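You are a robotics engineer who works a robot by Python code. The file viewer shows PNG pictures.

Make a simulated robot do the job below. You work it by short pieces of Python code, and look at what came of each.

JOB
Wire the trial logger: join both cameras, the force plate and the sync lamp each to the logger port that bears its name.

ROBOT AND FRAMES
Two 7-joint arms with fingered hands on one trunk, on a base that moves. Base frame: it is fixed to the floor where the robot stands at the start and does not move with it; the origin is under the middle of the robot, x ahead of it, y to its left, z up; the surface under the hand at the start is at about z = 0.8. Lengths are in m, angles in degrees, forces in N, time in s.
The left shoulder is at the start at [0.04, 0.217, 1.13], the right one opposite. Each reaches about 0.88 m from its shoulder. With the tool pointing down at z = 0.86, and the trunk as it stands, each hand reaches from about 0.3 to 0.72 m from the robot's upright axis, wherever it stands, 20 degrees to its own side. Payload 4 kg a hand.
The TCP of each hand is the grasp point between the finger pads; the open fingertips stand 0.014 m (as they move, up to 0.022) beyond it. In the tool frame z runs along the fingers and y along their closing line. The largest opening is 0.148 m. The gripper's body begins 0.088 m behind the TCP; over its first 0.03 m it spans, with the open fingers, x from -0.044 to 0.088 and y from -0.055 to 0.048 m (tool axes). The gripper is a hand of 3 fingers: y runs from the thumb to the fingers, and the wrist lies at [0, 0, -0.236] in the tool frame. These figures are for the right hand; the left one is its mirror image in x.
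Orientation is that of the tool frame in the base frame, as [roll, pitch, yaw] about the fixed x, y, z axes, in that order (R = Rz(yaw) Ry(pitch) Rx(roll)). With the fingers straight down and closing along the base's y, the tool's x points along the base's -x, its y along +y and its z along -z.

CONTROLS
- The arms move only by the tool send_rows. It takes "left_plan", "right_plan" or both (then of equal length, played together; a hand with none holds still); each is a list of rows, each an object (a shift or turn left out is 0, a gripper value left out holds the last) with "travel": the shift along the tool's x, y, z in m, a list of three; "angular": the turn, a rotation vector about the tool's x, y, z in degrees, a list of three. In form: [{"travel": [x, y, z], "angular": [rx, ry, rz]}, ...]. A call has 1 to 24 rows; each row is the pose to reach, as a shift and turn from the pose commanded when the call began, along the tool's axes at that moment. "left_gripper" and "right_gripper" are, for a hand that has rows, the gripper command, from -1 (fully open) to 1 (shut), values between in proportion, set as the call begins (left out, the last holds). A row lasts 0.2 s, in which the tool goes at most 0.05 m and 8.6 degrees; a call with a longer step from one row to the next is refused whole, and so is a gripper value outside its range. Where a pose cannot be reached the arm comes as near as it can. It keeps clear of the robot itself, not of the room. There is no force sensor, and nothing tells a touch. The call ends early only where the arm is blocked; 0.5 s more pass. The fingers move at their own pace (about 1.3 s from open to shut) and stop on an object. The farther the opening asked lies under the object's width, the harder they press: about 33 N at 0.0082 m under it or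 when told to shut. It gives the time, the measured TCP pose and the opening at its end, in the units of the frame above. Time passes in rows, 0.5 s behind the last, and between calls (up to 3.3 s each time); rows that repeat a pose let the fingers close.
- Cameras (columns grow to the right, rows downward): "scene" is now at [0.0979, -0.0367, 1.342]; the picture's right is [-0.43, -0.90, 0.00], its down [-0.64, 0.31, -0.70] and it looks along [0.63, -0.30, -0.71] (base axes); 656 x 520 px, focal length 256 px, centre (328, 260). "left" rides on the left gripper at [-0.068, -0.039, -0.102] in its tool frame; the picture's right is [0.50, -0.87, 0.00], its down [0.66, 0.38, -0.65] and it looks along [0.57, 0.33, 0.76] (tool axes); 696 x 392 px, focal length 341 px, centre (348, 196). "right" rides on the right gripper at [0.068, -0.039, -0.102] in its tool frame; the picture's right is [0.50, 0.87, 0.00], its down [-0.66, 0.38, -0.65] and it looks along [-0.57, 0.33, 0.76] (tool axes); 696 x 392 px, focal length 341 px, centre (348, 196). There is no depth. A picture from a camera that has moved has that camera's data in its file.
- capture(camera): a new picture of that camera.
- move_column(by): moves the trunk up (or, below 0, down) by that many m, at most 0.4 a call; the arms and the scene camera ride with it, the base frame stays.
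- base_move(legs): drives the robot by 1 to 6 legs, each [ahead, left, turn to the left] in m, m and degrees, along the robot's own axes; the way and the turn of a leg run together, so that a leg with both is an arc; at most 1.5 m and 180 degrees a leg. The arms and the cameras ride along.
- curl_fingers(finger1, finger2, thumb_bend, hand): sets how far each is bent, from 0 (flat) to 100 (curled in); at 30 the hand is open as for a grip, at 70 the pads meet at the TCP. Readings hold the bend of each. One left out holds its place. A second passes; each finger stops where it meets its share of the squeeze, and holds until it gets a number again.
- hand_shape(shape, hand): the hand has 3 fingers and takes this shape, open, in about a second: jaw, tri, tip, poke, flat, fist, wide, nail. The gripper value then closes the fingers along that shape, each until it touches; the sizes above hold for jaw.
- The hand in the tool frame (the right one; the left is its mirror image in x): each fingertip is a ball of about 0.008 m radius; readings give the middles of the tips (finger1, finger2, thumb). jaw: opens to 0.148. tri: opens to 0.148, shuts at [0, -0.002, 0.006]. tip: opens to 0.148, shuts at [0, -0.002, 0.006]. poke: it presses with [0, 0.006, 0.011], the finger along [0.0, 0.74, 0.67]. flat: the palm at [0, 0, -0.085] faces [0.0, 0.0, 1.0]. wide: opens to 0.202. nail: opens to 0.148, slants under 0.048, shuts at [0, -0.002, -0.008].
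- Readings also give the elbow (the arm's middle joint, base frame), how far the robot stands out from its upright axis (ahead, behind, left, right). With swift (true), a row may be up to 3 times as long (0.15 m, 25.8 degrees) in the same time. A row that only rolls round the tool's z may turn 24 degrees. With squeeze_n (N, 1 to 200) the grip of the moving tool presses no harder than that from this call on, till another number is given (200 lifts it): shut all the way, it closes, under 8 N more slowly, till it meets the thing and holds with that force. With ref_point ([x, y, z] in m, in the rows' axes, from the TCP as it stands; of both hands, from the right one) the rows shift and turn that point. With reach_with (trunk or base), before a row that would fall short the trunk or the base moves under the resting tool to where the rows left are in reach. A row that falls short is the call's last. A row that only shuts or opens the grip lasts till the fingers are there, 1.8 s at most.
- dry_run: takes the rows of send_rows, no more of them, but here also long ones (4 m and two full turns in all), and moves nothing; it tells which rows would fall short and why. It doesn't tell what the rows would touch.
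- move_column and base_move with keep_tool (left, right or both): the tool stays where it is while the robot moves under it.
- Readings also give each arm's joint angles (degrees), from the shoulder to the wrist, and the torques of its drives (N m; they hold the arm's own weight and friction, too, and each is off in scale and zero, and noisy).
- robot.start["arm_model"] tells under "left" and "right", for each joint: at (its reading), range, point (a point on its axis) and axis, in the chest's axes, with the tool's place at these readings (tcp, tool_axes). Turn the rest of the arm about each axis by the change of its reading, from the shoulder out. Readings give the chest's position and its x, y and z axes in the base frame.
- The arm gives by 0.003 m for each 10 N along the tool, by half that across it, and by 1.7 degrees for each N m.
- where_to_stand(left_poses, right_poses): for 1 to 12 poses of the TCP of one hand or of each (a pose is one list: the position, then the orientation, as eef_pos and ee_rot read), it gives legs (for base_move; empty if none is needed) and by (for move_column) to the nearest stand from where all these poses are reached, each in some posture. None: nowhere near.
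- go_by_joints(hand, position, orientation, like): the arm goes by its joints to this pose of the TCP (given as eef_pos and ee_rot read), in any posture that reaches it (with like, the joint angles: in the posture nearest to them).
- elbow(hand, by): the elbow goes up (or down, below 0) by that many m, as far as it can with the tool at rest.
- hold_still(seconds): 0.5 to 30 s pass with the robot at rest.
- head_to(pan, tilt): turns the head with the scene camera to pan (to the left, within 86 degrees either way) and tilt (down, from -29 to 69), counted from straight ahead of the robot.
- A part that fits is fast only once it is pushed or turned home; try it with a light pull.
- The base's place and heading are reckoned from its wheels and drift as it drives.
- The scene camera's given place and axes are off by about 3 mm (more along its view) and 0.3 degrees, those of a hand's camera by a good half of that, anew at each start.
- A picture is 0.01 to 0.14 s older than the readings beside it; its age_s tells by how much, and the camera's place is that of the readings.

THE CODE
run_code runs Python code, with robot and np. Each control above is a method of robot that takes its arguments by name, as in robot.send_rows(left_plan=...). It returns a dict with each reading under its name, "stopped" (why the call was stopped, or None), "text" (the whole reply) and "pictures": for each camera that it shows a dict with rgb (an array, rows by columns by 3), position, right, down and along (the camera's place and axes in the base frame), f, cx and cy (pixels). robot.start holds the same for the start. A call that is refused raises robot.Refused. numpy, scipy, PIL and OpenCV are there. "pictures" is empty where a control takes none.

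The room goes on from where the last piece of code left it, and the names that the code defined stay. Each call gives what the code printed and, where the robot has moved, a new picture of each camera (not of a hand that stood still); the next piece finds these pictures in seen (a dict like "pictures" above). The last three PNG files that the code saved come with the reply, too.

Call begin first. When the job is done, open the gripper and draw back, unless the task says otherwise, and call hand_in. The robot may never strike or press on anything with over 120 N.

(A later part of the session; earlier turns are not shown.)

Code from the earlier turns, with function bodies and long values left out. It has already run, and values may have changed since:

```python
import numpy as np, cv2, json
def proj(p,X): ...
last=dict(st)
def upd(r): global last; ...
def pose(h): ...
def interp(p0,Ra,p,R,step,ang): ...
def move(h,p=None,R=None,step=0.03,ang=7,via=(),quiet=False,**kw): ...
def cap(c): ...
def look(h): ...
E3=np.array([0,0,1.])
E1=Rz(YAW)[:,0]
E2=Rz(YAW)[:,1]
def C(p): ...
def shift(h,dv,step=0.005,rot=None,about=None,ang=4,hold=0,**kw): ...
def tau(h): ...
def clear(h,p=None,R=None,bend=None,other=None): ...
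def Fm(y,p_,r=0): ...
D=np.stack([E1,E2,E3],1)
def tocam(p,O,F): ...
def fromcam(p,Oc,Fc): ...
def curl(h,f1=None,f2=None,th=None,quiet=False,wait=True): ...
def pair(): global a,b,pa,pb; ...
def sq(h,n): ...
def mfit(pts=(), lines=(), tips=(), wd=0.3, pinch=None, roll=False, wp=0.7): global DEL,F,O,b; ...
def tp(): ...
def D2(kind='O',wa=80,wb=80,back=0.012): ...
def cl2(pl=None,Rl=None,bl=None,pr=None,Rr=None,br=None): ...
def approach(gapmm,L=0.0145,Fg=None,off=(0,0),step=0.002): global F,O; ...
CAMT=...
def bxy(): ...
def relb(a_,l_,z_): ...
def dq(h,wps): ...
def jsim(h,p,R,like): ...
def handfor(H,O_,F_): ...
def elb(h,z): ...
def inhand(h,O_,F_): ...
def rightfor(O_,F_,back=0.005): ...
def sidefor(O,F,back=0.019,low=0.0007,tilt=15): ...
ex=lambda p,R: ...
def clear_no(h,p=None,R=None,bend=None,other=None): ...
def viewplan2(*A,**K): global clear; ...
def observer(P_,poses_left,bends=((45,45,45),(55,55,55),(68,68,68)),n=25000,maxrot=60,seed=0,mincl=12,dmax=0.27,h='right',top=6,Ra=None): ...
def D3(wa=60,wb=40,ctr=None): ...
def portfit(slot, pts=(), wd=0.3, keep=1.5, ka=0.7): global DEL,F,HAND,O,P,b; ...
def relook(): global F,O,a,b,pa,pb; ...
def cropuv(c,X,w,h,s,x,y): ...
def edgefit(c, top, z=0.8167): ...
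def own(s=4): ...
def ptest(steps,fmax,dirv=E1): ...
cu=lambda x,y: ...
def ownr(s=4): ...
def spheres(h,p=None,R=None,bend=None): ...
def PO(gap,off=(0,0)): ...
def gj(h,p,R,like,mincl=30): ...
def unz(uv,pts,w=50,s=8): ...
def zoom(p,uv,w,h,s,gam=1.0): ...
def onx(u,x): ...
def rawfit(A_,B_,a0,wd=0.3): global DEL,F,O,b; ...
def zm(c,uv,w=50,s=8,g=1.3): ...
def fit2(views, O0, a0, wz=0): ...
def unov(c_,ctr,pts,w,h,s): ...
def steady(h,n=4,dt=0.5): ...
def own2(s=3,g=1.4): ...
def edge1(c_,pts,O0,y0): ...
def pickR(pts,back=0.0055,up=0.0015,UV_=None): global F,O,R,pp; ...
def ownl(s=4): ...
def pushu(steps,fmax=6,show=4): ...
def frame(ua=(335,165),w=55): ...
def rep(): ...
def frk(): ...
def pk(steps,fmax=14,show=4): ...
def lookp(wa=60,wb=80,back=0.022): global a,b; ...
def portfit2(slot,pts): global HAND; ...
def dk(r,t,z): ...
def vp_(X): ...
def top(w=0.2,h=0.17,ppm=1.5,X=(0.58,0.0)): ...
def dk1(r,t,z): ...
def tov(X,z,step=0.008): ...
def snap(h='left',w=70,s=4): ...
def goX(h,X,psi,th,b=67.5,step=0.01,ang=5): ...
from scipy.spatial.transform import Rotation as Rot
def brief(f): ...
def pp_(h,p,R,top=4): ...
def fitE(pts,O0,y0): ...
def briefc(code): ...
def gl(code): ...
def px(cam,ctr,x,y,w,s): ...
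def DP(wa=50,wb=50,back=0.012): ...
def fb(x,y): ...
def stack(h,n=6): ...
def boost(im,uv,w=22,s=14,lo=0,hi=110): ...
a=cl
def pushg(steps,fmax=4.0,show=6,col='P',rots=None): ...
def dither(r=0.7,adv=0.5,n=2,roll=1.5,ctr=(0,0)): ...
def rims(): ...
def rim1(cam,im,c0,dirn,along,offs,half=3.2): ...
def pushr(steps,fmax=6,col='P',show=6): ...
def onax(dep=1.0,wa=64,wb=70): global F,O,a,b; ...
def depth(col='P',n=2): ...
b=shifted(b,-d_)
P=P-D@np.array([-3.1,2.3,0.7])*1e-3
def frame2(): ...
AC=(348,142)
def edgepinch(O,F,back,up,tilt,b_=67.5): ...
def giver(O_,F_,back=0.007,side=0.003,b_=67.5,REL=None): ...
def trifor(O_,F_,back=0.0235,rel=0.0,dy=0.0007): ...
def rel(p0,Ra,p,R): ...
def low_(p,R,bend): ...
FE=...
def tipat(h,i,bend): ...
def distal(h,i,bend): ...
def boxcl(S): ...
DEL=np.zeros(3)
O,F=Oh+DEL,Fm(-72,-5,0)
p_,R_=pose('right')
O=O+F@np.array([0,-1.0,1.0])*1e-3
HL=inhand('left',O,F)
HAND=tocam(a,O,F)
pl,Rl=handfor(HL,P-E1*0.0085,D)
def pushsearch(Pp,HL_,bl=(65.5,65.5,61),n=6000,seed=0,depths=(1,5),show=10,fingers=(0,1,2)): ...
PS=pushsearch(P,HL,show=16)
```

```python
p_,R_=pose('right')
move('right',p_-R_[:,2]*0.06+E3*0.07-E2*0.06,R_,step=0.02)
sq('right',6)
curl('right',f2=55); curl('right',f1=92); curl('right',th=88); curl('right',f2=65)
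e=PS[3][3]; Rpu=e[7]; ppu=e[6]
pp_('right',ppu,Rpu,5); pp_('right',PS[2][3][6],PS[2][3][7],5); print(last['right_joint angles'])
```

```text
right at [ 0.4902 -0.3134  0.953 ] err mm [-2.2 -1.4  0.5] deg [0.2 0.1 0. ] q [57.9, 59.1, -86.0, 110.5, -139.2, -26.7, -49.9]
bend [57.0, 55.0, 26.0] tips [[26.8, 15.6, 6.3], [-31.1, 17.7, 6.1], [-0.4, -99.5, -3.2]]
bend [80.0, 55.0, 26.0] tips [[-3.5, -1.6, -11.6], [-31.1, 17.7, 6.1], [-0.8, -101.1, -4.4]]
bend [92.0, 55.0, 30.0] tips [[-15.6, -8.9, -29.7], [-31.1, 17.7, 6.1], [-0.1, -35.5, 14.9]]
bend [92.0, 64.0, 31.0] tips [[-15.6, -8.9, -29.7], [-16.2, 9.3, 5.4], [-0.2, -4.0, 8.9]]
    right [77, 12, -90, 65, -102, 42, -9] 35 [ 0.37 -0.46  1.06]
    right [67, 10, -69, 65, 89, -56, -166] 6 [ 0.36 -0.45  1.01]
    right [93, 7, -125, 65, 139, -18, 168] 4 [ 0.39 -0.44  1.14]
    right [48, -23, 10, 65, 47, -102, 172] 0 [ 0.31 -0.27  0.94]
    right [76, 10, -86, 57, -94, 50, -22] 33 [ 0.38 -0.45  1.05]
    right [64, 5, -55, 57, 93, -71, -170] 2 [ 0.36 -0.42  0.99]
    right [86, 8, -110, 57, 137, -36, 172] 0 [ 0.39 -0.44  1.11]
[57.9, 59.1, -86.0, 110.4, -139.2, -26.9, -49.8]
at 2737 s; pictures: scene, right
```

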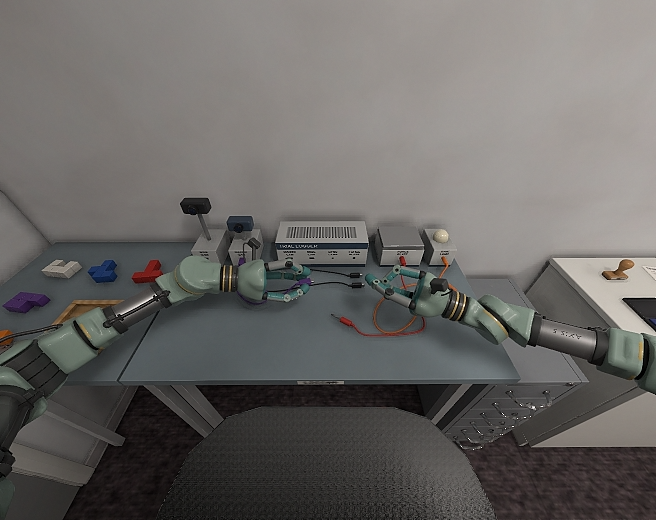

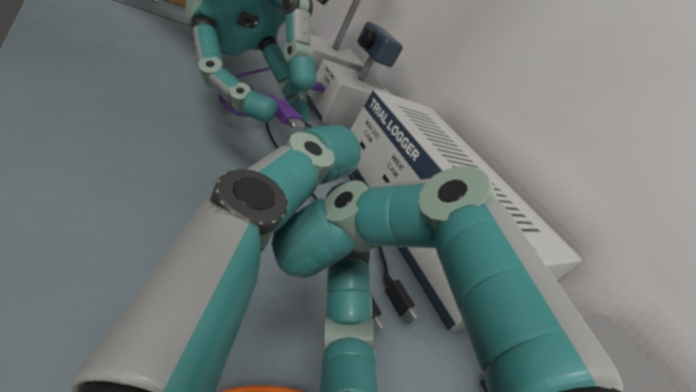

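```python
curl('right',th=30)
import types
src_fix=True
def pushsearch(Pp,HL_,bl=(65.5,65.5,61),n=9000,seed=0,depths=(1,5),show=10,fingers=(0,1,2),keep=24):
    rng=np.random.default_rng(seed)
    SLs=[];Ts=[]
    for dep in depths:
        O_=Pp-E1*(9.5-dep)*1e-3
        pl,Rl=handfor(HL_,O_,D)
        SLs.append(spheres('left',pl,Rl,bl)); Ts.append(O_+D@np.array([-35.2,-9.9,5.9])*1e-3)
    c_,M_=CAMT['right']; tg=[Pp-E1*0.004+E3*0.003,Pp-E1*0.036+E3*0.003]
    def ev(x,i):
        R=Rot.from_rotvec(x[:3]).as_matrix(); bd=np.clip(x[3:6],0,97).copy(); bd[i]=np.clip(bd[i],45,68)
        o=[j for j in range(3) if j!=i]; o.sort(key=lambda j:bd[j])
        if bd[o[1]]>69.5: bd[o[0]]=min(bd[o[0]],60)
        worst=1;cb=1;cd=1
        for SL_,T in zip(SLs,Ts):
            p=T-R@tipat('right',i,bd[i]); S=spheres('right',p,R,bd)
            d=np.linalg.norm(S[:,None,:3]-SL_[None,:,:3],axis=2)-S[:,None,3]-SL_[None,:,3]
            d[12*i+8:12*i+12]+=np.array([0.004,0.008,0.011,0.013])[:,None]
            worst=min(worst,d.min()); cb=min(cb,boxcl(S)); cd=min(cd,(S[:,2]-S[:,3]).min()-0.801)
        dd=R@distal('right',i,bd[i]); nrm=np.cross(R@FE['right'][i],R[:,2]); side=abs(nrm@E1)
        cp=p+R@c_; SS=np.vstack([S[:36],SL_[:37]]); v=tg[0]-cp; L=np.linalg.norm(v); v/=L
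        t=np.clip((SS[:,:3]-cp)@v,0,L); occ=(np.linalg.norm(SS[:,:3]-cp-np.outer(t,v),axis=1)-SS[:,3]).min()
        xx=(R@M_).T@v; u=np.array([348,196])+341*xx[:2]/max(xx[2],0.05); inv=min(u[0]-20,676-u[0],u[1]-20,372-u[1])
        return min(worst,cb,cd-0.005,0.012)*1000-18*side+3*(dd@E1)+min(occ*1000,3)*0.7+min(inv,0)*0.05,worst,cb,cd,side,dd@E1,p,R,bd,occ,u,-v@D
    res=[]
    for k in range(n):
        i=fingers[k%len(fingers)]
        z=rng.normal(size=3); z/=np.linalg.norm(z)
        if z@E3>0 or z@E2<-0.2 or z@E1<-0.1: continue
        x_=np.cross(z,rng.normal(size=3)); x_/=np.linalg.norm(x_)
        R=np.stack([x_,np.cross(z,x_),z],1)
        x=np.r_[Rot.from_matrix(R).as_rotvec(),rng.choice([0,30,55,68,85,97],3)]; x[3+i]=rng.uniform(45,68)
        res.append((ev(x,i)[0],i,x))
    res.sort(key=lambda t:-t[0]); out=[]
    for s,i,x in res[:keep]:
        for it in range(300):
            x2=x+rng.normal(size=6)*np.r_[[0.05]*3,[5]*3]; s2=ev(x2,i)[0]
            if s2>s: s,x=s2,x2
        out.append((s,i,x,ev(x,i)))
    out.sort(key=lambda t:-t[0])
    for s,i,x,e in out[:show]:
        print('%.1f f%d other %.1f box %.1f desk %.0f side %.2f along %.2f occ %.0f'%(s,i,e[1]*1e3,e[2]*1e3,e[3]*1e3,e[4],e[5],e[9]*1e3),np.round(e[8]),'z',np.round(e[7][:,2]@D,2),'y',np.round(e[7][:,1]@D,2),np.round(e[10]),np.round(e[11],2))
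    return out
PS=pushsearch(P,HL,show=16)
```

```text
bend [92.0, 65.0, 30.0] tips [[-15.6, -8.9, -29.7], [-15.3, 9.8, 6.2], [0.2, -34.6, 16.7]]
10.1 f1 other 5.6 box 14.6 desk 35 side 0.02 along 0.93 occ 12 [88. 68.  0.] z [ 0.29  0.61 -0.74] y [-0.5  -0.57 -0.66] [331. 103.] [ 0.14 -0.67  0.73]
9.6 f1 other 4.9 box 9.4 desk 35 side 0.02 along 0.96 occ 10 [88. 56. 22.] z [ 0.53  0.57 -0.63] y [-0.44 -0.46 -0.78] [335. 151.] [ 0.02 -0.7   0.71]
8.4 f0 other 6.1 box 6.2 desk 35 side 0.14 along 0.91 occ 6 [45.  0.  0.] z [ 0.65  0.24 -0.72] y [-0.5   0.85 -0.17] [414. 107.] [-0.55 -0.66  0.51]
7.4 f1 other 4.1 box 3.9 desk 16 side 0.08 along 0.95 occ 13 [56. 68.  0.] z [ 0.36  0.69 -0.63] y [-0.54 -0.4  -0.74] [330. 104.] [ 0.07 -0.8   0.6 ]
7.4 f0 other 3.5 box 2.9 desk 35 side 0.03 along 0.93 occ 6 [45. 43.  0.] z [ 0.68  0.18 -0.71] y [-0.39  0.91 -0.14] [421. 112.] [-0.62 -0.62  0.48]
7.2 f2 other 4.8 box 16.5 desk 35 side 0.01 along 0.95 occ -0 [ 4. 97. 64.] z [ 0.42  0.61 -0.68] y [ 0.91 -0.29  0.31] [372. 137.] [-0.64 -0.13  0.75]
6.6 f1 other 3.2 box 2.5 desk 28 side 0.04 along 0.95 occ 11 [59. 65. 97.] z [ 0.42  0.58 -0.7 ] y [-0.49 -0.5  -0.71] [330. 114.] [ 0.04 -0.69  0.72]
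6.1 f2 other 4.6 box 4.5 desk 35 side 0.15 along 0.89 occ 2 [ 2.  0. 45.] z [ 0.61  0.23 -0.76] y [0.78 0.01 0.63] [292.  95.] [-0.67  0.21  0.71]
6.1 f1 other 2.1 box 2.7 desk 26 side 0.05 along 0.95 occ 12 [60. 65. 97.] z [ 0.41  0.65 -0.64] y [-0.5  -0.43 -0.75] [332. 115.] [ 0.05 -0.76  0.65]
5.8 f2 other 3.5 box 4.5 desk 35 side 0.03 along 0.95 occ 0 [37. 83. 45.] z [ 0.72  0.28 -0.64] y [ 0.7  -0.33  0.64] [284.  74.] [-0.66  0.1   0.74]
5.7 f1 other 3.8 box 4.2 desk 35 side 0.05 along 0.93 occ 0 [ 0. 45.  8.] z [ 0.68  0.19 -0.71] y [-0.32 -0.79 -0.52] [333. 186.] [-0.07 -0.26  0.96]
5.6 f1 other 2.0 box 2.2 desk 23 side 0.08 along 0.96 occ 12 [60. 64. 90.] z [ 0.45  0.7  -0.56] y [-0.51 -0.31 -0.8 ] [333. 120.] [ 0.02 -0.83  0.56]
4.9 f0 other 7.0 box 7.0 desk 16 side 0.35 along 0.84 occ 2 [64.  0. 53.] z [ 0.27  0.5  -0.82] y [-0.15  0.86  0.48] [350. 182.] [-0.67 -0.66  0.33]
4.5 f0 other 0.1 box 0.3 desk 35 side 0.03 along 0.95 occ 5 [68. 53. 58.] z [ 0.35  0.27 -0.9 ] y [-0.49  0.87  0.06] [319. 177.] [-0.62 -0.65  0.45]
4.5 f1 other 0.5 box 0.5 desk 35 side 0.06 along 0.98 occ 3 [71. 45. 40.] z [ 0.81  0.42 -0.41] y [-0.34 -0.23 -0.91] [336. 193.] [-0.25 -0.76  0.6 ]
4.3 f1 other 1.7 box 3.9 desk 23 side 0.13 along 0.97 occ 11 [60. 63. 97.] z [ 0.52  0.65 -0.56] y [-0.54 -0.26 -0.8 ] [329. 125.] [-0.05 -0.83  0.55]
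at 2739 s; pictures: scene, right
```

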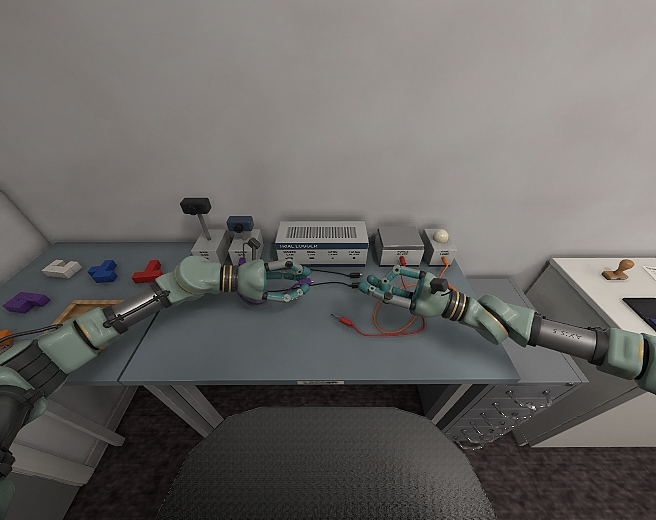

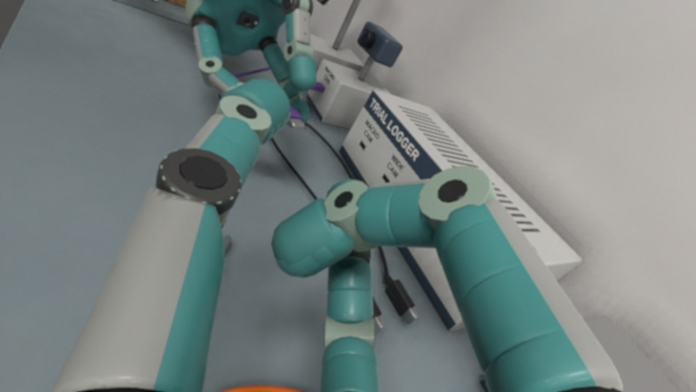

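```python
sq('right',20)
curl('right',th=5); upd(robot.hold_still(seconds=2)); curl('right',f1=95,f2=67)
print(np.round(np.array(last['right_fingertips'])*1000,1).tolist())
```

```text
bend [92.0, 65.0, 4.0] tips [[-15.6, -8.9, -29.7], [-15.3, 9.8, 6.2], [0.2, -109.2, -11.9]]
bend [95.0, 67.0, 4.0] tips [[-17.4, -10.1, -36.8], [-11.6, 7.0, 5.0], [0.2, -109.2, -11.9]]
[[-17.4, -10.1, -36.8], [-11.6, 7.0, 5.0], [0.2, -109.2, -11.9]]
at 2746 s; pictures: scene, right
```

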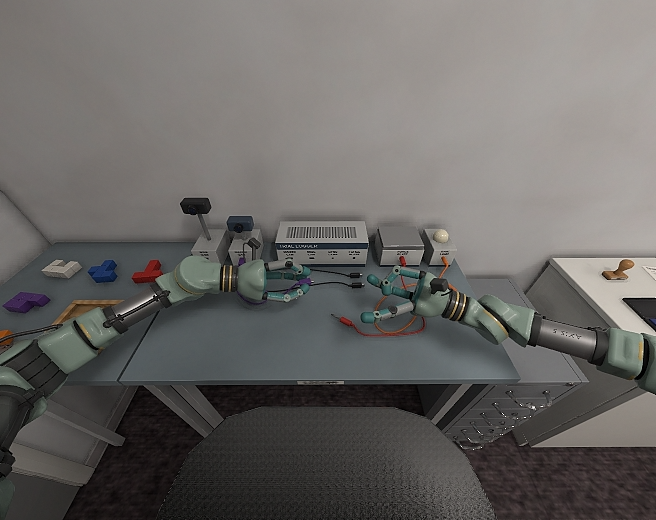

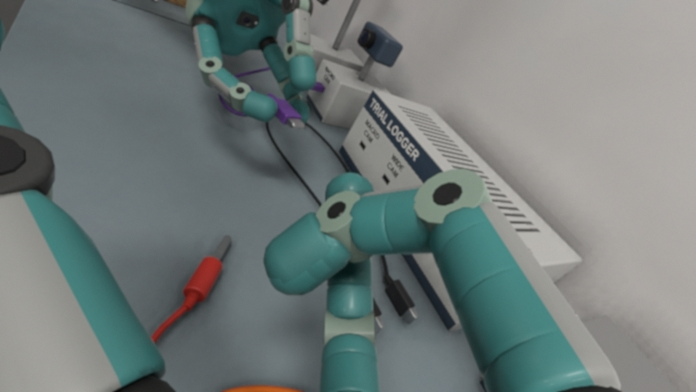

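```python
elb('left',1.05)
path=[(-60,relb(0.57,0.045,0.885)),(-45,relb(0.59,0.055,0.875)),(-30,relb(0.61,0.07,0.865)),(-15,PO(45,(0,10))),(0,PO(22,(0,0)))]
w=[handfor(HL,X_,Fm(y_,0,0)) for y_,X_ in path]
print(dq('left',w),[clear('left',*x) for x in w])
for x in w[:3]:
    move('left',*x,step=0.008,ang=3); print('   elbow',last['left_elbow'])
```

```text
elbow [0.335, 0.2742, 1.0466] [69.3, 48.2, -91.5, 95.7, -27.4, 29.6, -100.1]
ok [{'desk': 66, 'L1': 101, 'other': 146}, {'desk': 56, 'L1': 92, 'other': 160}, {'desk': 46, 'L1': 78, 'other': 170}, {'desk': 31, 'L1': 54, 'other': 187}, {'desk': 21, 'L1': 31, 'other': 124}]
left at [ 0.5635 -0.1506  0.8923] err mm [-1.8  0.9 -0.4] deg [0.2 0.1 0.2] q [66.4, 50.1, -92.0, 105.7, -22.5, 1.6, -90.5]
   elbow [0.3269, 0.2836, 1.0338]
left at [ 0.5815 -0.1474  0.8822] err mm [ 0.2 -0.9 -0.5] deg [ 0.1 -0.  -0.2] q [64.7, 48.5, -93.5, 111.5, -14.2, -23.8, -84.3]
   elbow [0.3265, 0.2778, 1.0261]
left at [ 0.6004 -0.1359  0.8724] err mm [ 1.7  1.7 -0.3] deg [ 0.2  0.1 -0.1] q [60.1, 44.5, -90.7, 114.7, -5.4, -48.7, -79.6]
   elbow [0.3307, 0.2549, 1.0007]
at 2753 s; pictures: scene, left
```

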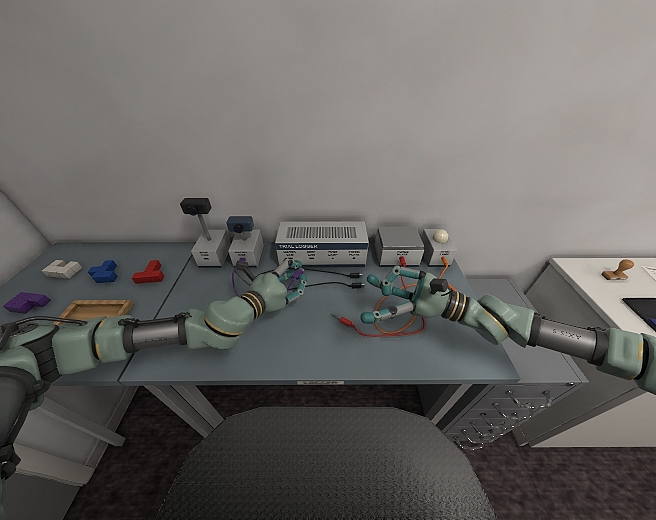

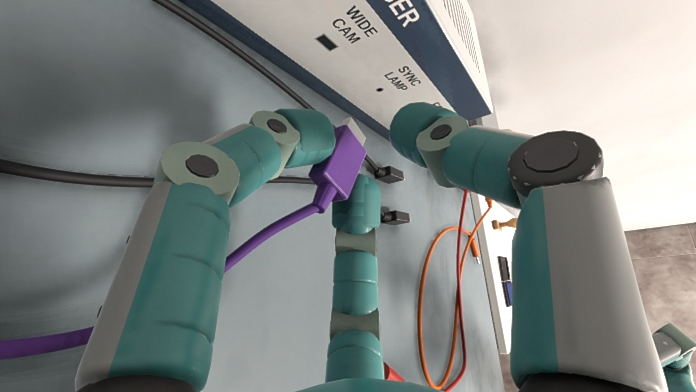

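```python
for x in w[3:]:
    move('left',*x,step=0.008,ang=3); print('   elbow',last['left_elbow'])
    if last['left_elbow'][2]<0.96: elb('left',1.0)
e=PS[0][3]; Rpu=e[7]
def pusher(O_,F_=None,off=(-35.2,-9.9,5.9)):
    F_=D if F_ is None else F_
    return O_+F_@np.array(off)*1e-3-DEL-Rpu@np.array(last['right_fingertips'][1]),Rpu
DEL=np.zeros(3)
ppu,_=pusher(P-E1*0.0085)
pl1,Rl1=handfor(HL,P-E1*0.0085,D)
for dv in (-Rpu[:,2]*0.03,(-E2*0.7+E3*0.7)*0.03,-E2*0.03,E3*0.03,(-E2*0.7+E3*0.7)*0.015):
    print(np.round(dv@D*1000),cl2(pl1,Rl1,None,ppu+dv,Rpu),cl2(None,None,None,ppu+dv,Rpu),clear('right',ppu+dv,Rpu))
pfar=ppu+(-E2*0.7+E3*0.7)*0.11-E1*0.02
pp_('right',pfar,Rpu,4); jsim('right',pfar,Rpu,[77,12,-90,65,-102,42,-9])
```

```text
left at [ 0.6229 -0.1074  0.8573] err mm [-1.8 -1.9 -0.5] deg [-0.2  0.  -0. ] q [54.2, 40.7, -85.3, 112.8, -1.0, -66.9, -74.1]
   elbow [0.3261, 0.2366, 0.9685]
left at [ 0.648  -0.1119  0.8497] err mm [1.5 1.3 1.9] deg [-0.1 -0.   0.1] q [49.5, 29.8, -78.4, 106.0, 4.5, -86.6, -70.2]
   elbow [0.3375, 0.1766, 0.9285]
  elbow [0.3785, 0.1763, 0.9953] [65.2, 30.0, -100.3, 106.1, 12.3, -93.7, -50.5]
[ -9. -18.  22.] (np.float64(13.1), 36, 15) (np.float64(10.3), 34, 23) {'desk': 56, 'L1': 27, 'other': 10}
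[ -0. -21.  21.] (np.float64(12.3), 20, 23) (np.float64(10.9), 35, 23) {'desk': 55, 'L1': 18, 'other': 11}
[  0. -30.   0.] (np.float64(-4.5), 18, 23) (np.float64(2.1), 19, 21) {'desk': 34, 'L1': 18, 'other': 2}
[ 0.  0. 30.] (np.float64(-0.1), 30, 23) (np.float64(-10.7), 34, 23) {'desk': 64, 'L1': 18, 'other': -11}
[ -0. -10.  10.] (np.float64(1.8), 21, 23) (np.float64(-2.4), 23, 23) {'desk': 44, 'L1': 18, 'other': -2}
    right [85, 24, -88, 80, -101, 55, -15] 47 [ 0.36 -0.54  1.11]
    right [65, 16, -50, 80, 95, -88, -159] 13 [ 0.35 -0.5   1.  ]
    right [105, 18, -125, 80, 139, -28, 170] 2 [ 0.36 -0.51  1.22]
target q [  85.   24.  -88.   80. -101.   55.  -15.] 0.0 min clear {'desk': 80, 'L1': 28, 'other': 68} elbow z 1.027
at 2758 s; pictures: scene, left
```

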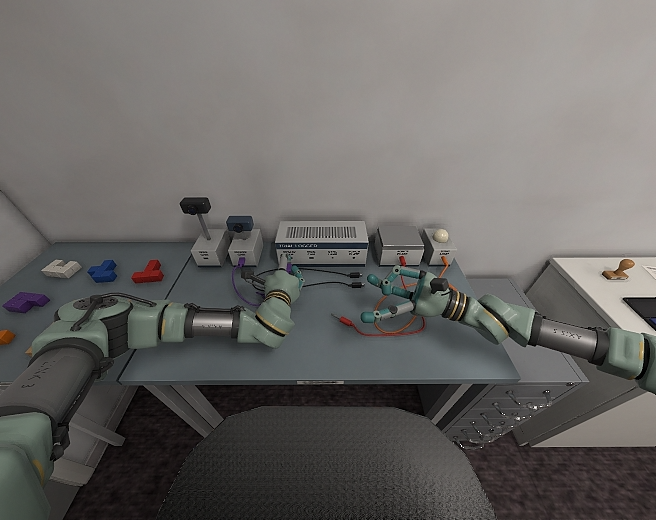

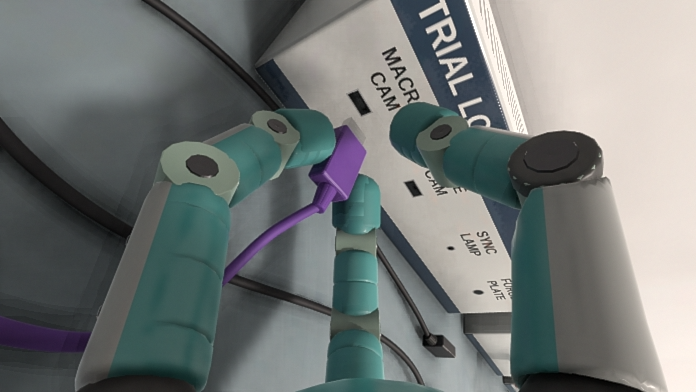

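```python
UD=(-E2+E3)/np.sqrt(2)
gj('right',pfar+E3*0.02-E1*0.015,Rpu,[85,24,-88,80,-101,55,-15],mincl=25)
move('right',ppu+UD*0.036-E1*0.004,Rpu,step=0.012)
pair(); O,F=fromcam(a,*HAND); print(cl2()); DP(70,70,0.028)
```

```text
target q [  87.   26.  -88.   85. -103.   56.  -10.] 0.0 min clear {'desk': 82, 'L1': 43, 'other': 72} elbow z 1.028
right [ 0.6253 -0.2038  0.9512] [87.2, 25.8, -87.8, 85.7, -103.6, 56.8, -9.7] [0.3531, -0.5495, 1.1244] None
right at [ 0.66   -0.1526  0.8768] err mm [-0.2  2.6 -1.4] deg [-0.1 -0.2  0.2] q [80.1, 14.9, -88.5, 70.1, -103.6, 51.3, -15.2]
(np.float64(14.8), 34, 23)
at 2763 s; pictures: scene, right, a.png
```

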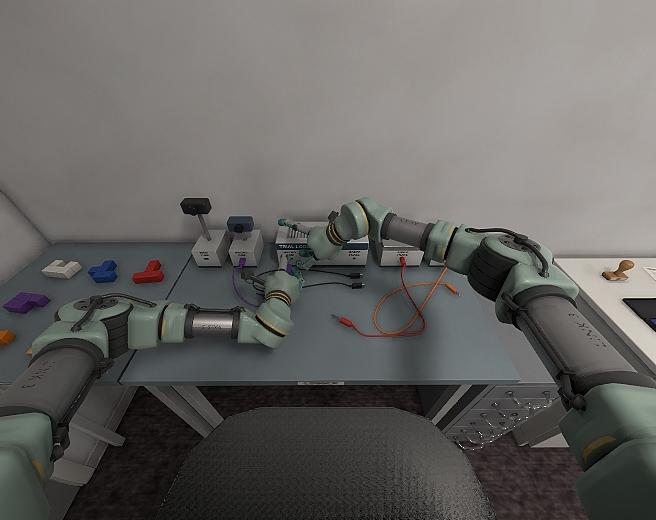

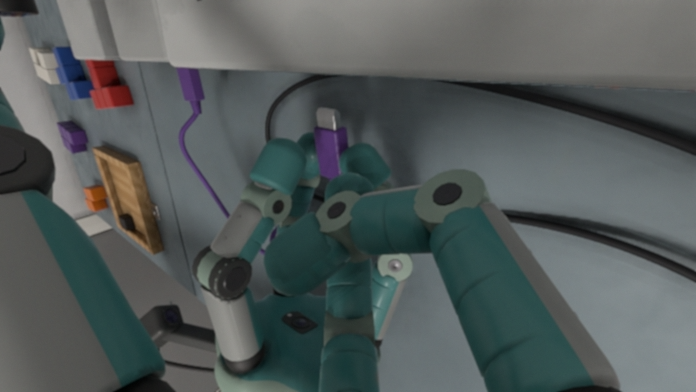

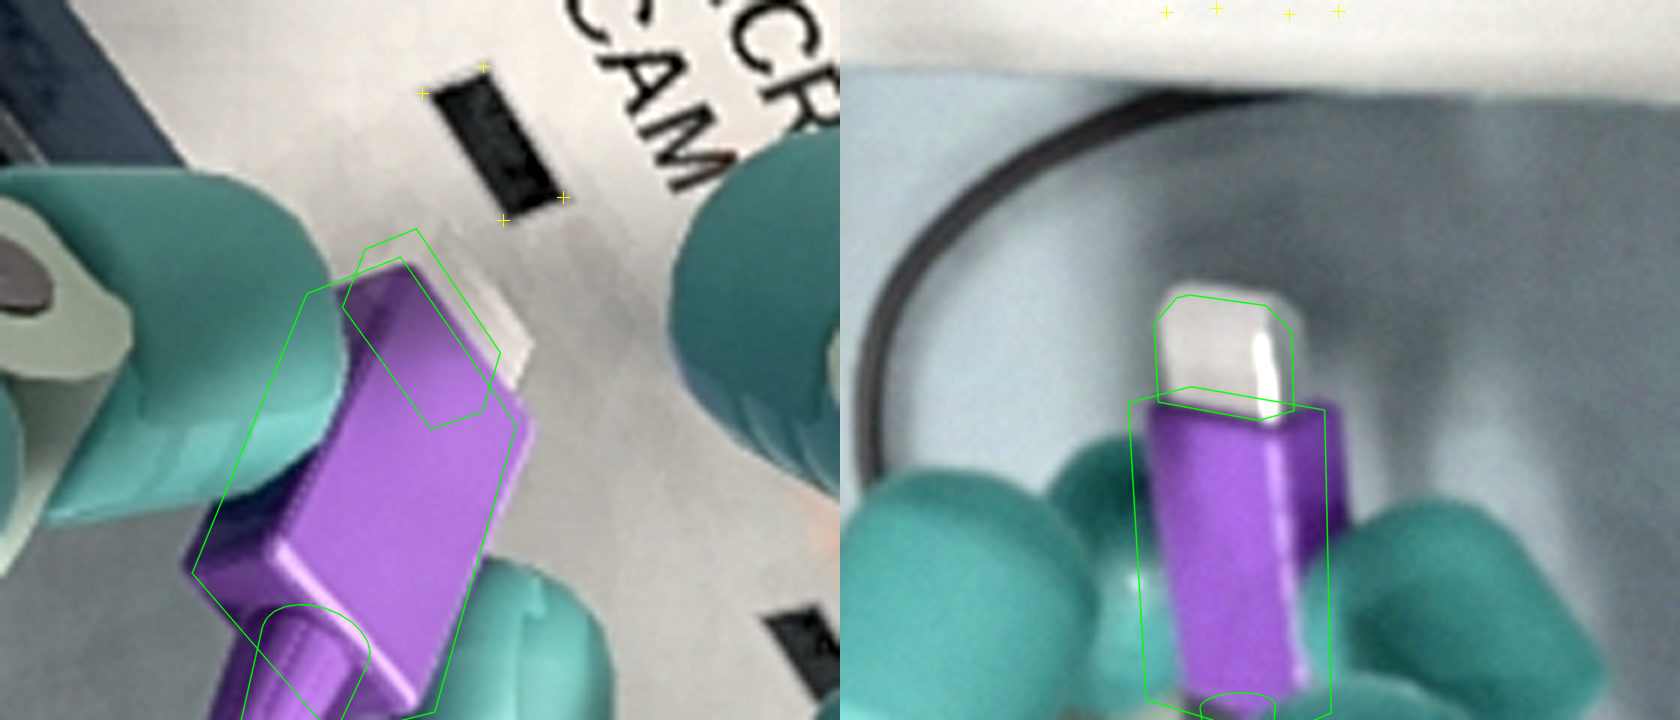

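```python
Rpu=PS[1][3][7]
move('right',ppu+UD*0.06-E1*0.004,None,step=0.012,quiet=True)
curl('right',f1=92,f2=56,th=15); upd(robot.hold_still(seconds=1))
ppu,_=pusher(P-E1*0.0085)
for dv in (UD*0.0,UD*0.015,UD*0.036-E1*0.01,UD*0.05-E1*0.02,-Rpu[:,2]*0.04):
    print(np.round(dv@D*1000),cl2(pl1,Rl1,None,ppu+dv,Rpu),cl2(None,None,None,ppu+dv,Rpu),clear('right',ppu+dv,Rpu),np.round((ppu+dv+Rpu@CAMT['right'][0]-P)@D*1000))
```

```text
bend [92.0, 56.0, 8.0] tips [[-17.4, -10.1, -30.6], [-28.8, 16.9, 6.1], [0.6, -98.4, -4.0]]
[0. 0. 0.] (np.float64(-2.3), 22, 23) (np.float64(-12.4), 23, 22) {'desk': 34, 'L1': 15, 'other': -12} [  -6. -112.  117.]
[ -0. -11.  11.] (np.float64(2.2), 21, 23) (np.float64(-0.9), 23, 23) {'desk': 44, 'L1': 15, 'other': -1} [  -6. -123.  127.]
[-10. -25.  25.] (np.float64(14.6), 36, 15) (np.float64(17.5), 21, 23) {'desk': 59, 'L1': 25, 'other': 17} [ -16. -138.  142.]
[-20. -35.  35.] (np.float64(18.0), 36, 17) (np.float64(28.3), 30, 23) {'desk': 69, 'L1': 36, 'other': 28} [ -26. -148.  152.]
[-21. -23.  25.] (np.float64(5.5), 36, 16) (np.float64(16.3), 19, 23) {'desk': 59, 'L1': 36, 'other': 16} [ -27. -135.  142.]
at 2767 s; pictures: scene, right
```

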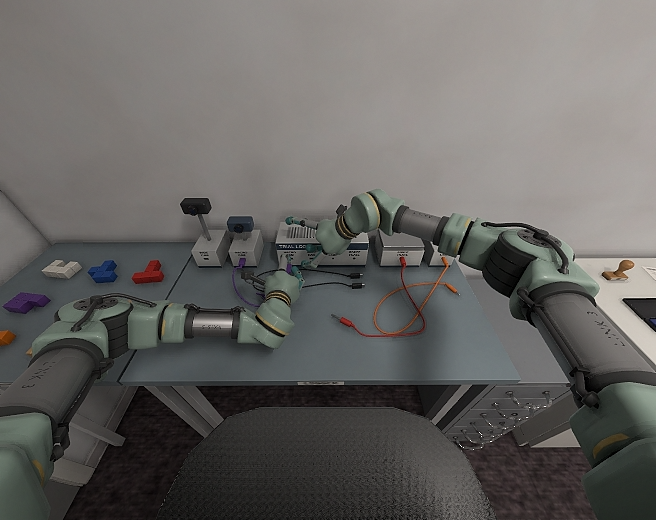

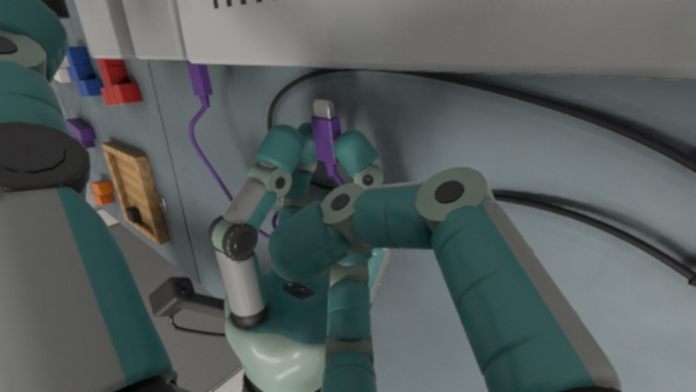

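```python
w1=(ppu+UD*0.06-E1*0.02,Rpu); p0_,R0_=pose('right')
print([cl2(None,None,None,p,R)[0] for p,R in interp(p0_,R0_,*w1,0.01,4)],clear('right',*w1))
move('right',*w1,step=0.01,ang=4,quiet=True); move('right',ppu+UD*0.042-E1*0.018,Rpu,step=0.008)
move('left',*handfor(HL,PO(9,(0,0)),D),step=0.004)
pair(); O,F=fromcam(a,*HAND); print(cl2()); DP(70,56,0.022)
```

```text
[np.float64(33.2), np.float64(33.4), np.float64(33.6), np.float64(33.8)] {'desk': 76, 'L1': 38, 'other': 34}
right at [ 0.6585 -0.169   0.8911] err mm [ 0.   0.4 -1.4] deg [0.1 0.  0.2] q [78.5, 21.0, -90.1, 87.2, -136.8, 44.8, 21.0]
left at [ 0.6609 -0.1159  0.8471] err mm [ 1.5 -1.5 -0.7] deg [-0.2 -0.   0.1] q [65.5, 28.8, -100.5, 103.1, 11.7, -91.4, -50.8]
(np.float64(17.6), 36, 16)
at 2771 s; pictures: scene, right, left, a.png
```

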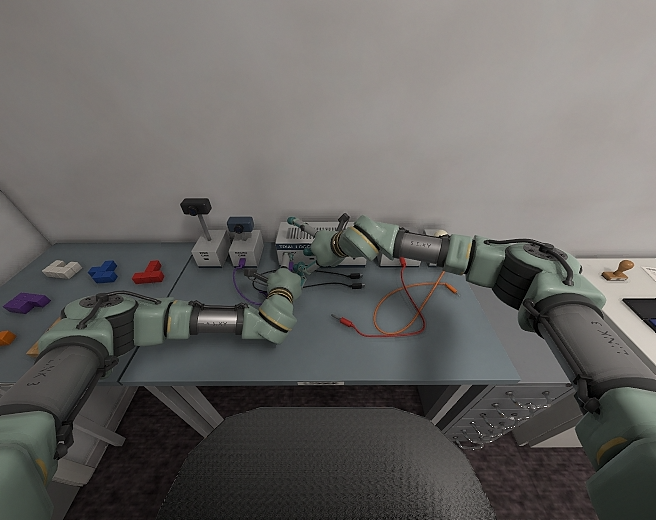

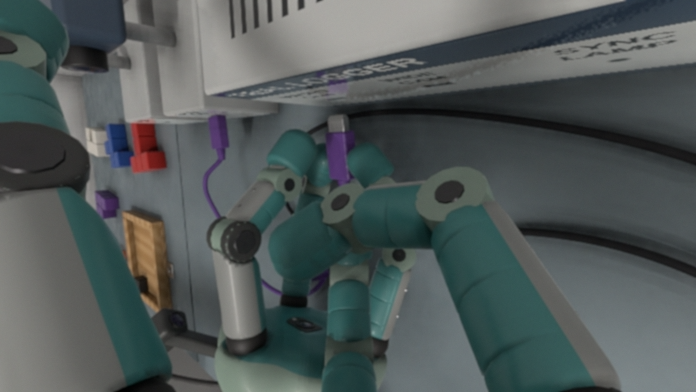

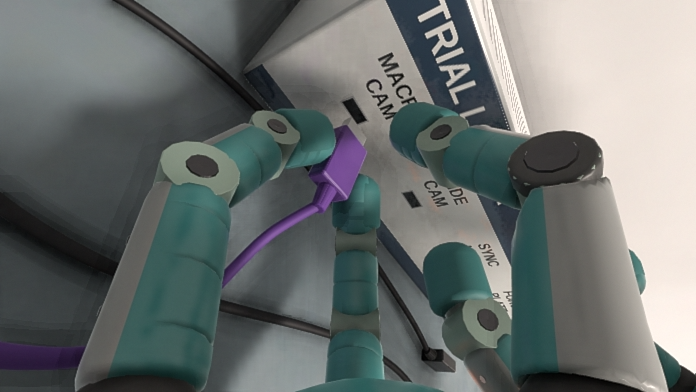

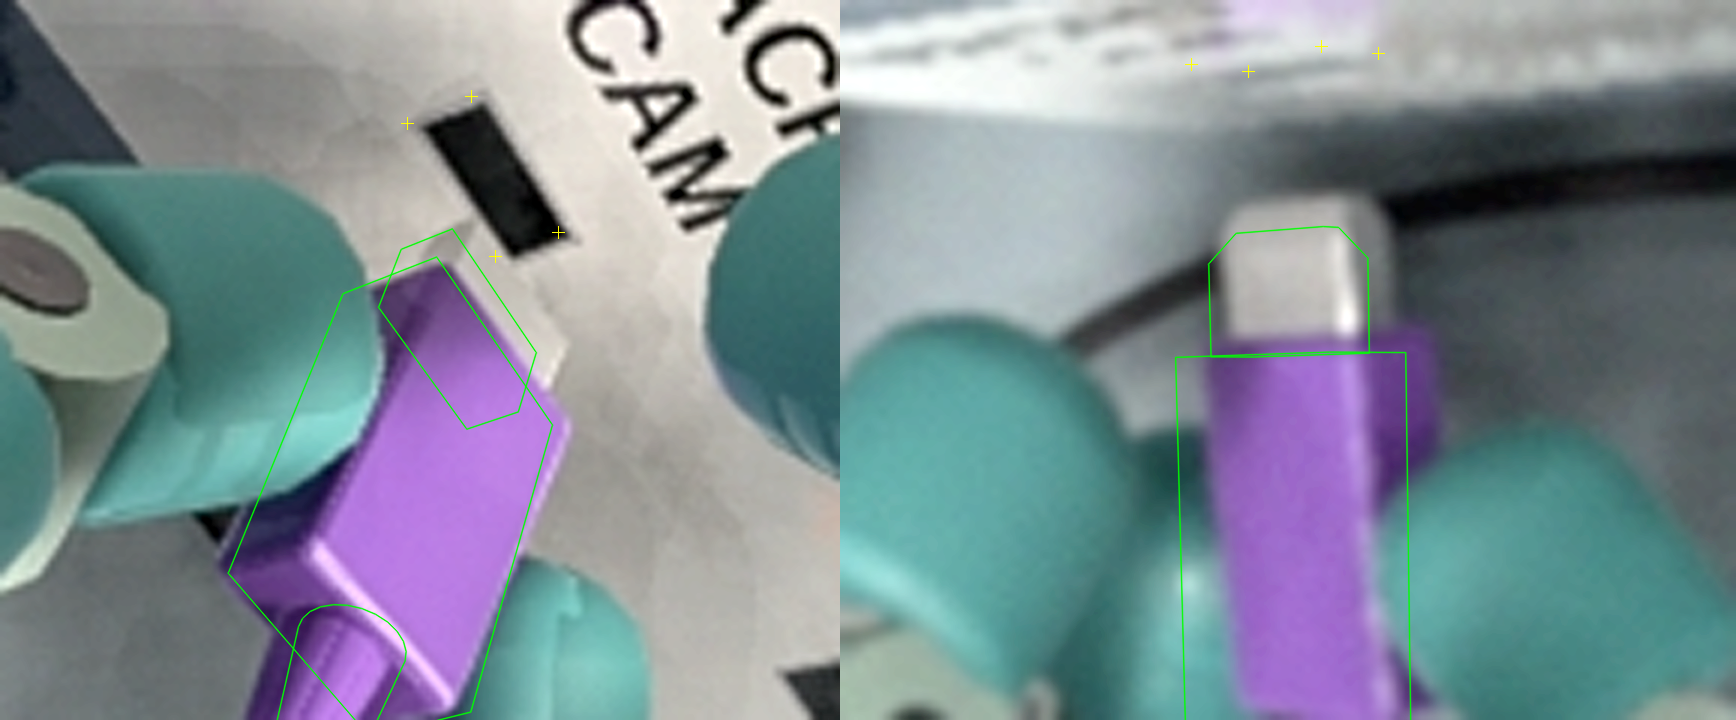

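```python
portfit([(484,103,(1,1)),(423,127,(1,-1)),(571,235,(-1,1)),(513,258,(-1,-1)),(1285,66,(0,0))],
 [(447,265,(-0.2,7.5,3.5)),(568,425,(-0.2,-7.5,3.5)),(312,545,(-27.8,7.5,3.5)),(452,710,(-27.8,-7.5,3.5)),(222,562,(-27.8,7.5,-3.5)),(1212,345,(-0.2,7.5,3.5)),(1362,340,(-0.2,-7.5,3.5)),(1432,330,(-0.2,-7.5,-3.5)),(1240,705,(-27.8,7.5,3.5))],keep=0.1,ka=0.05)
DP(70,56,0.022); print(np.round(np.array(last['left_fingertips'])*1000,1).tolist()); tp()
```

```text
res [ 0.4 -0.9 -0.2 -0.2  0.5  0.1 -0.4  0.3  0.9  0.5  0.6  0.4 -0.7  0.1 -0.2 -0.2 -0.9 -0.7  1.   1.   0.4 -0.8 -0.6  0.  -0.6  0.3 -0.1  0.1] 
d [-0.3  2.7  0.1] dP [-1.7  0.1  1.9] dO [ 0.9 -1.2  0.9] ypr [-2.   5.2 -2.7] tip rel port [-9.8 -3.   1.2]
[[-14.9, 8.4, 6.2], [14.8, 6.1, 6.8], [-0.1, -24.6, 5.1]]
right tips [[-32.2, -55.8, 76.9], [-37.4, -37.4, 34.0], [36.4, -12.7, 124.5]] 
left tips [[-15.2, 15.4, -2.6], [-13.2, -14.3, -2.5], [-4.7, -1.1, 27.8]]
at 2771 s; pictures: a.png
```

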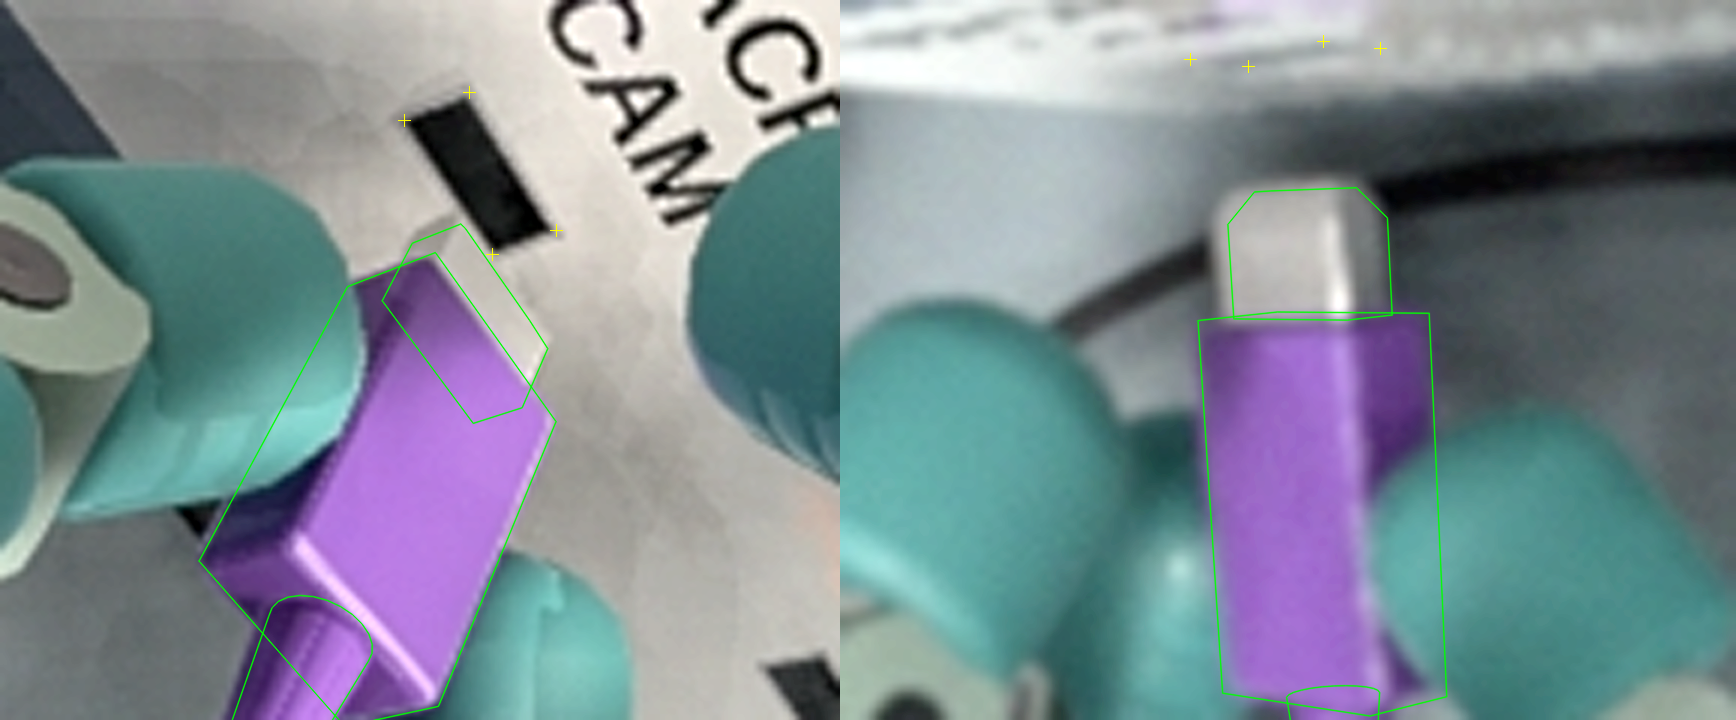

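```python
approach(3.0,L=0.0095,Fg=Fm(0,1.5,0)); t0=tau('left'); relook(); DP(44,40,0.008); print(cl2(),clear('left'))
```

```text
move [ 6.3  3.  -1.3] [2.7 3.6 2.2]
tip rel port [-2.   2.7 -0.5] [0.1 1.7 0.4]
(np.float64(7.8), 36, 15) {'desk': 21, 'L1': 11, 'other': 10}
at 2773 s; pictures: scene, left, a.png
```

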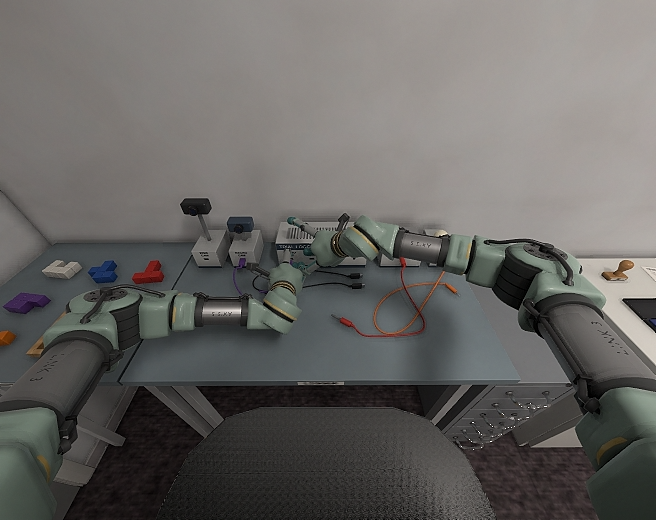

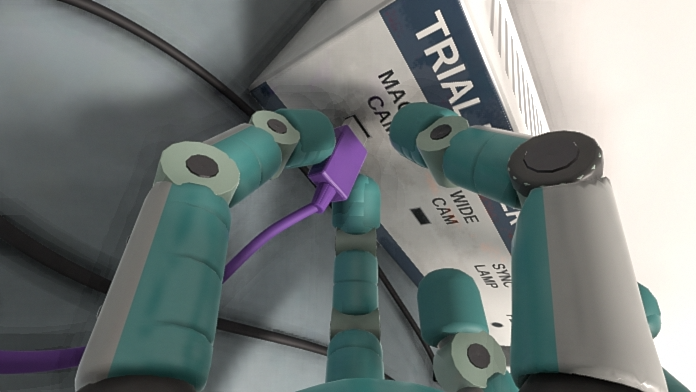

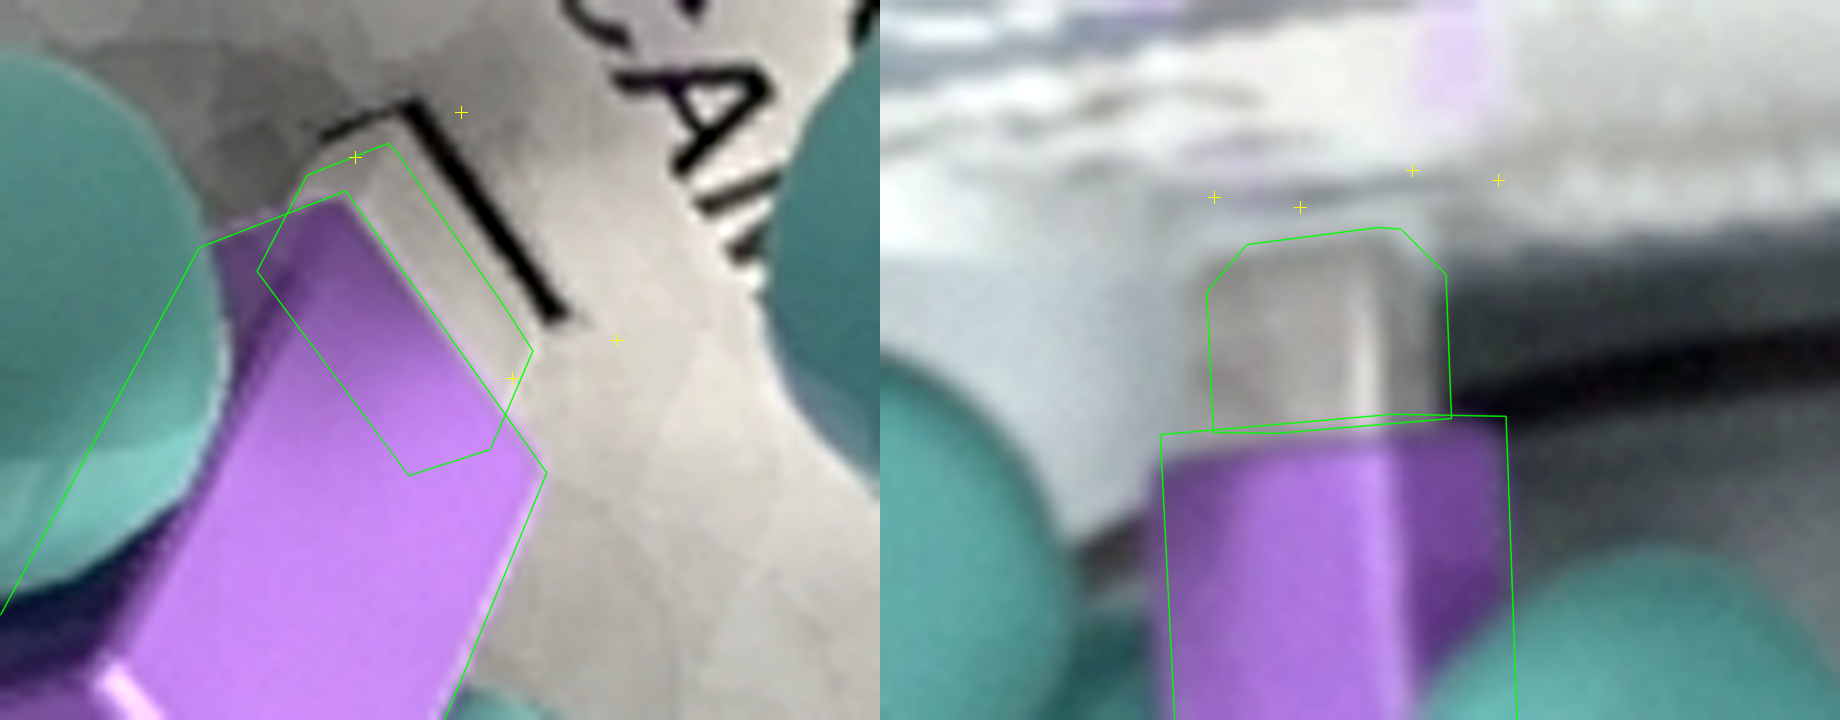

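```python
GY=(-4,0,4)
def rims():
    la=C(look('left')); ia=np.mean([cap('left')['rgb'].astype(np.float32) for _ in range(2)],0)
    print('  topA',rim1(la,ia,(0,2.6),(0,1),(1,0),(3.5,0,-3.5)),'left',rim1(la,ia,(6.4,0),(1,0),(0,1),(0,)))
def frame2():
    l_=C(look('left')); r_=dict(b); r_['rgb']=cap('right')['rgb']
    A_=zoom(l_,AC,26,26,6)
    B_=np.clip(zoom(r_,proj(r_,P-E1*0.008),26,22,6)*1.25,0,255).astype(np.uint8)
    return np.vstack([A_,B_])
AC=(354,132)
print(depth())
pushr([(1.3,-1.4,-1.2),(0.8,0,0)],fmax=4)
```

```text
-2.7
depth -2.4 F [-0.1  0.1  0.2] [[-14.9, 8.4, 6.2], [14.8, 6.1, 6.8]]
  topA [1.24, 1.96, 1.89] left [1.49]
depth -1.5 F [-1.9  0.4  1.3] [[-14.9, 8.4, 6.2], [14.8, 6.1, 6.8]]
  topA [1.7, 1.72, 1.53] left [1.48]
at 2777 s; pictures: scene, a.png
```

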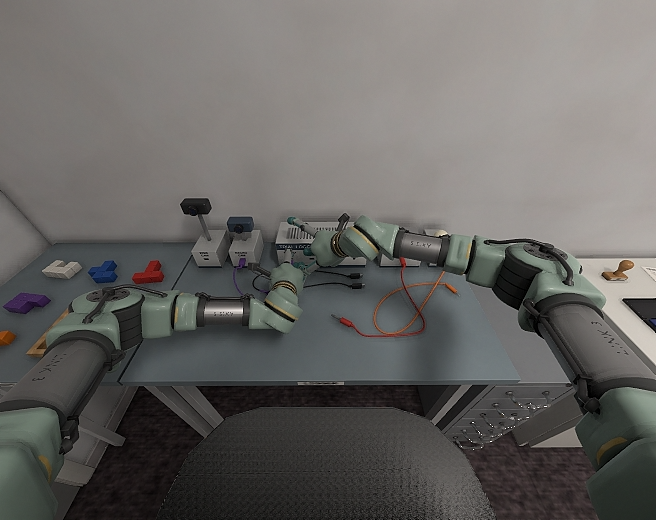

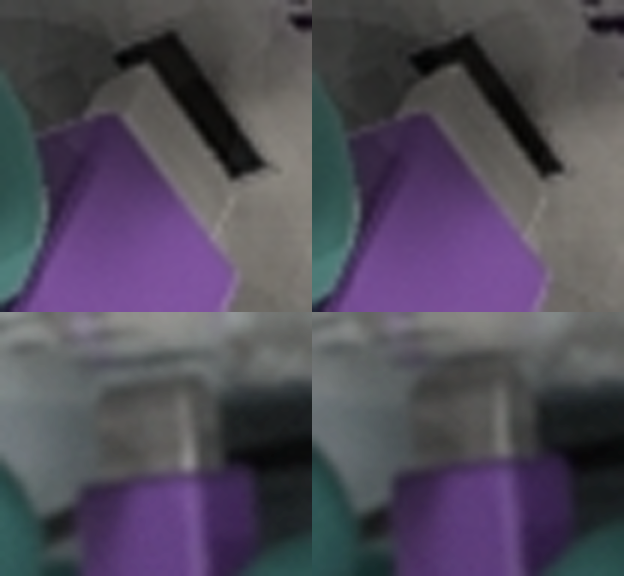

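```python
pushr([(0.8,0,0.1),(0.7,0,0.0),(0.6,0,0)],fmax=3.5)
```

```text
depth -1.3 F [ 0.1 -0.3  0.6] [[-14.9, 8.4, 6.2], [14.8, 6.1, 6.8]]
  topA [1.6, 1.76, 1.58] left [1.45]
depth -0.3 F [-3.2  0.4  1.4] [[-14.9, 8.4, 6.2], [14.8, 6.1, 6.8]]
  topA [1.44, 1.54, 1.45] left [0.89]
at 2780 s; pictures: scene, a.png
```

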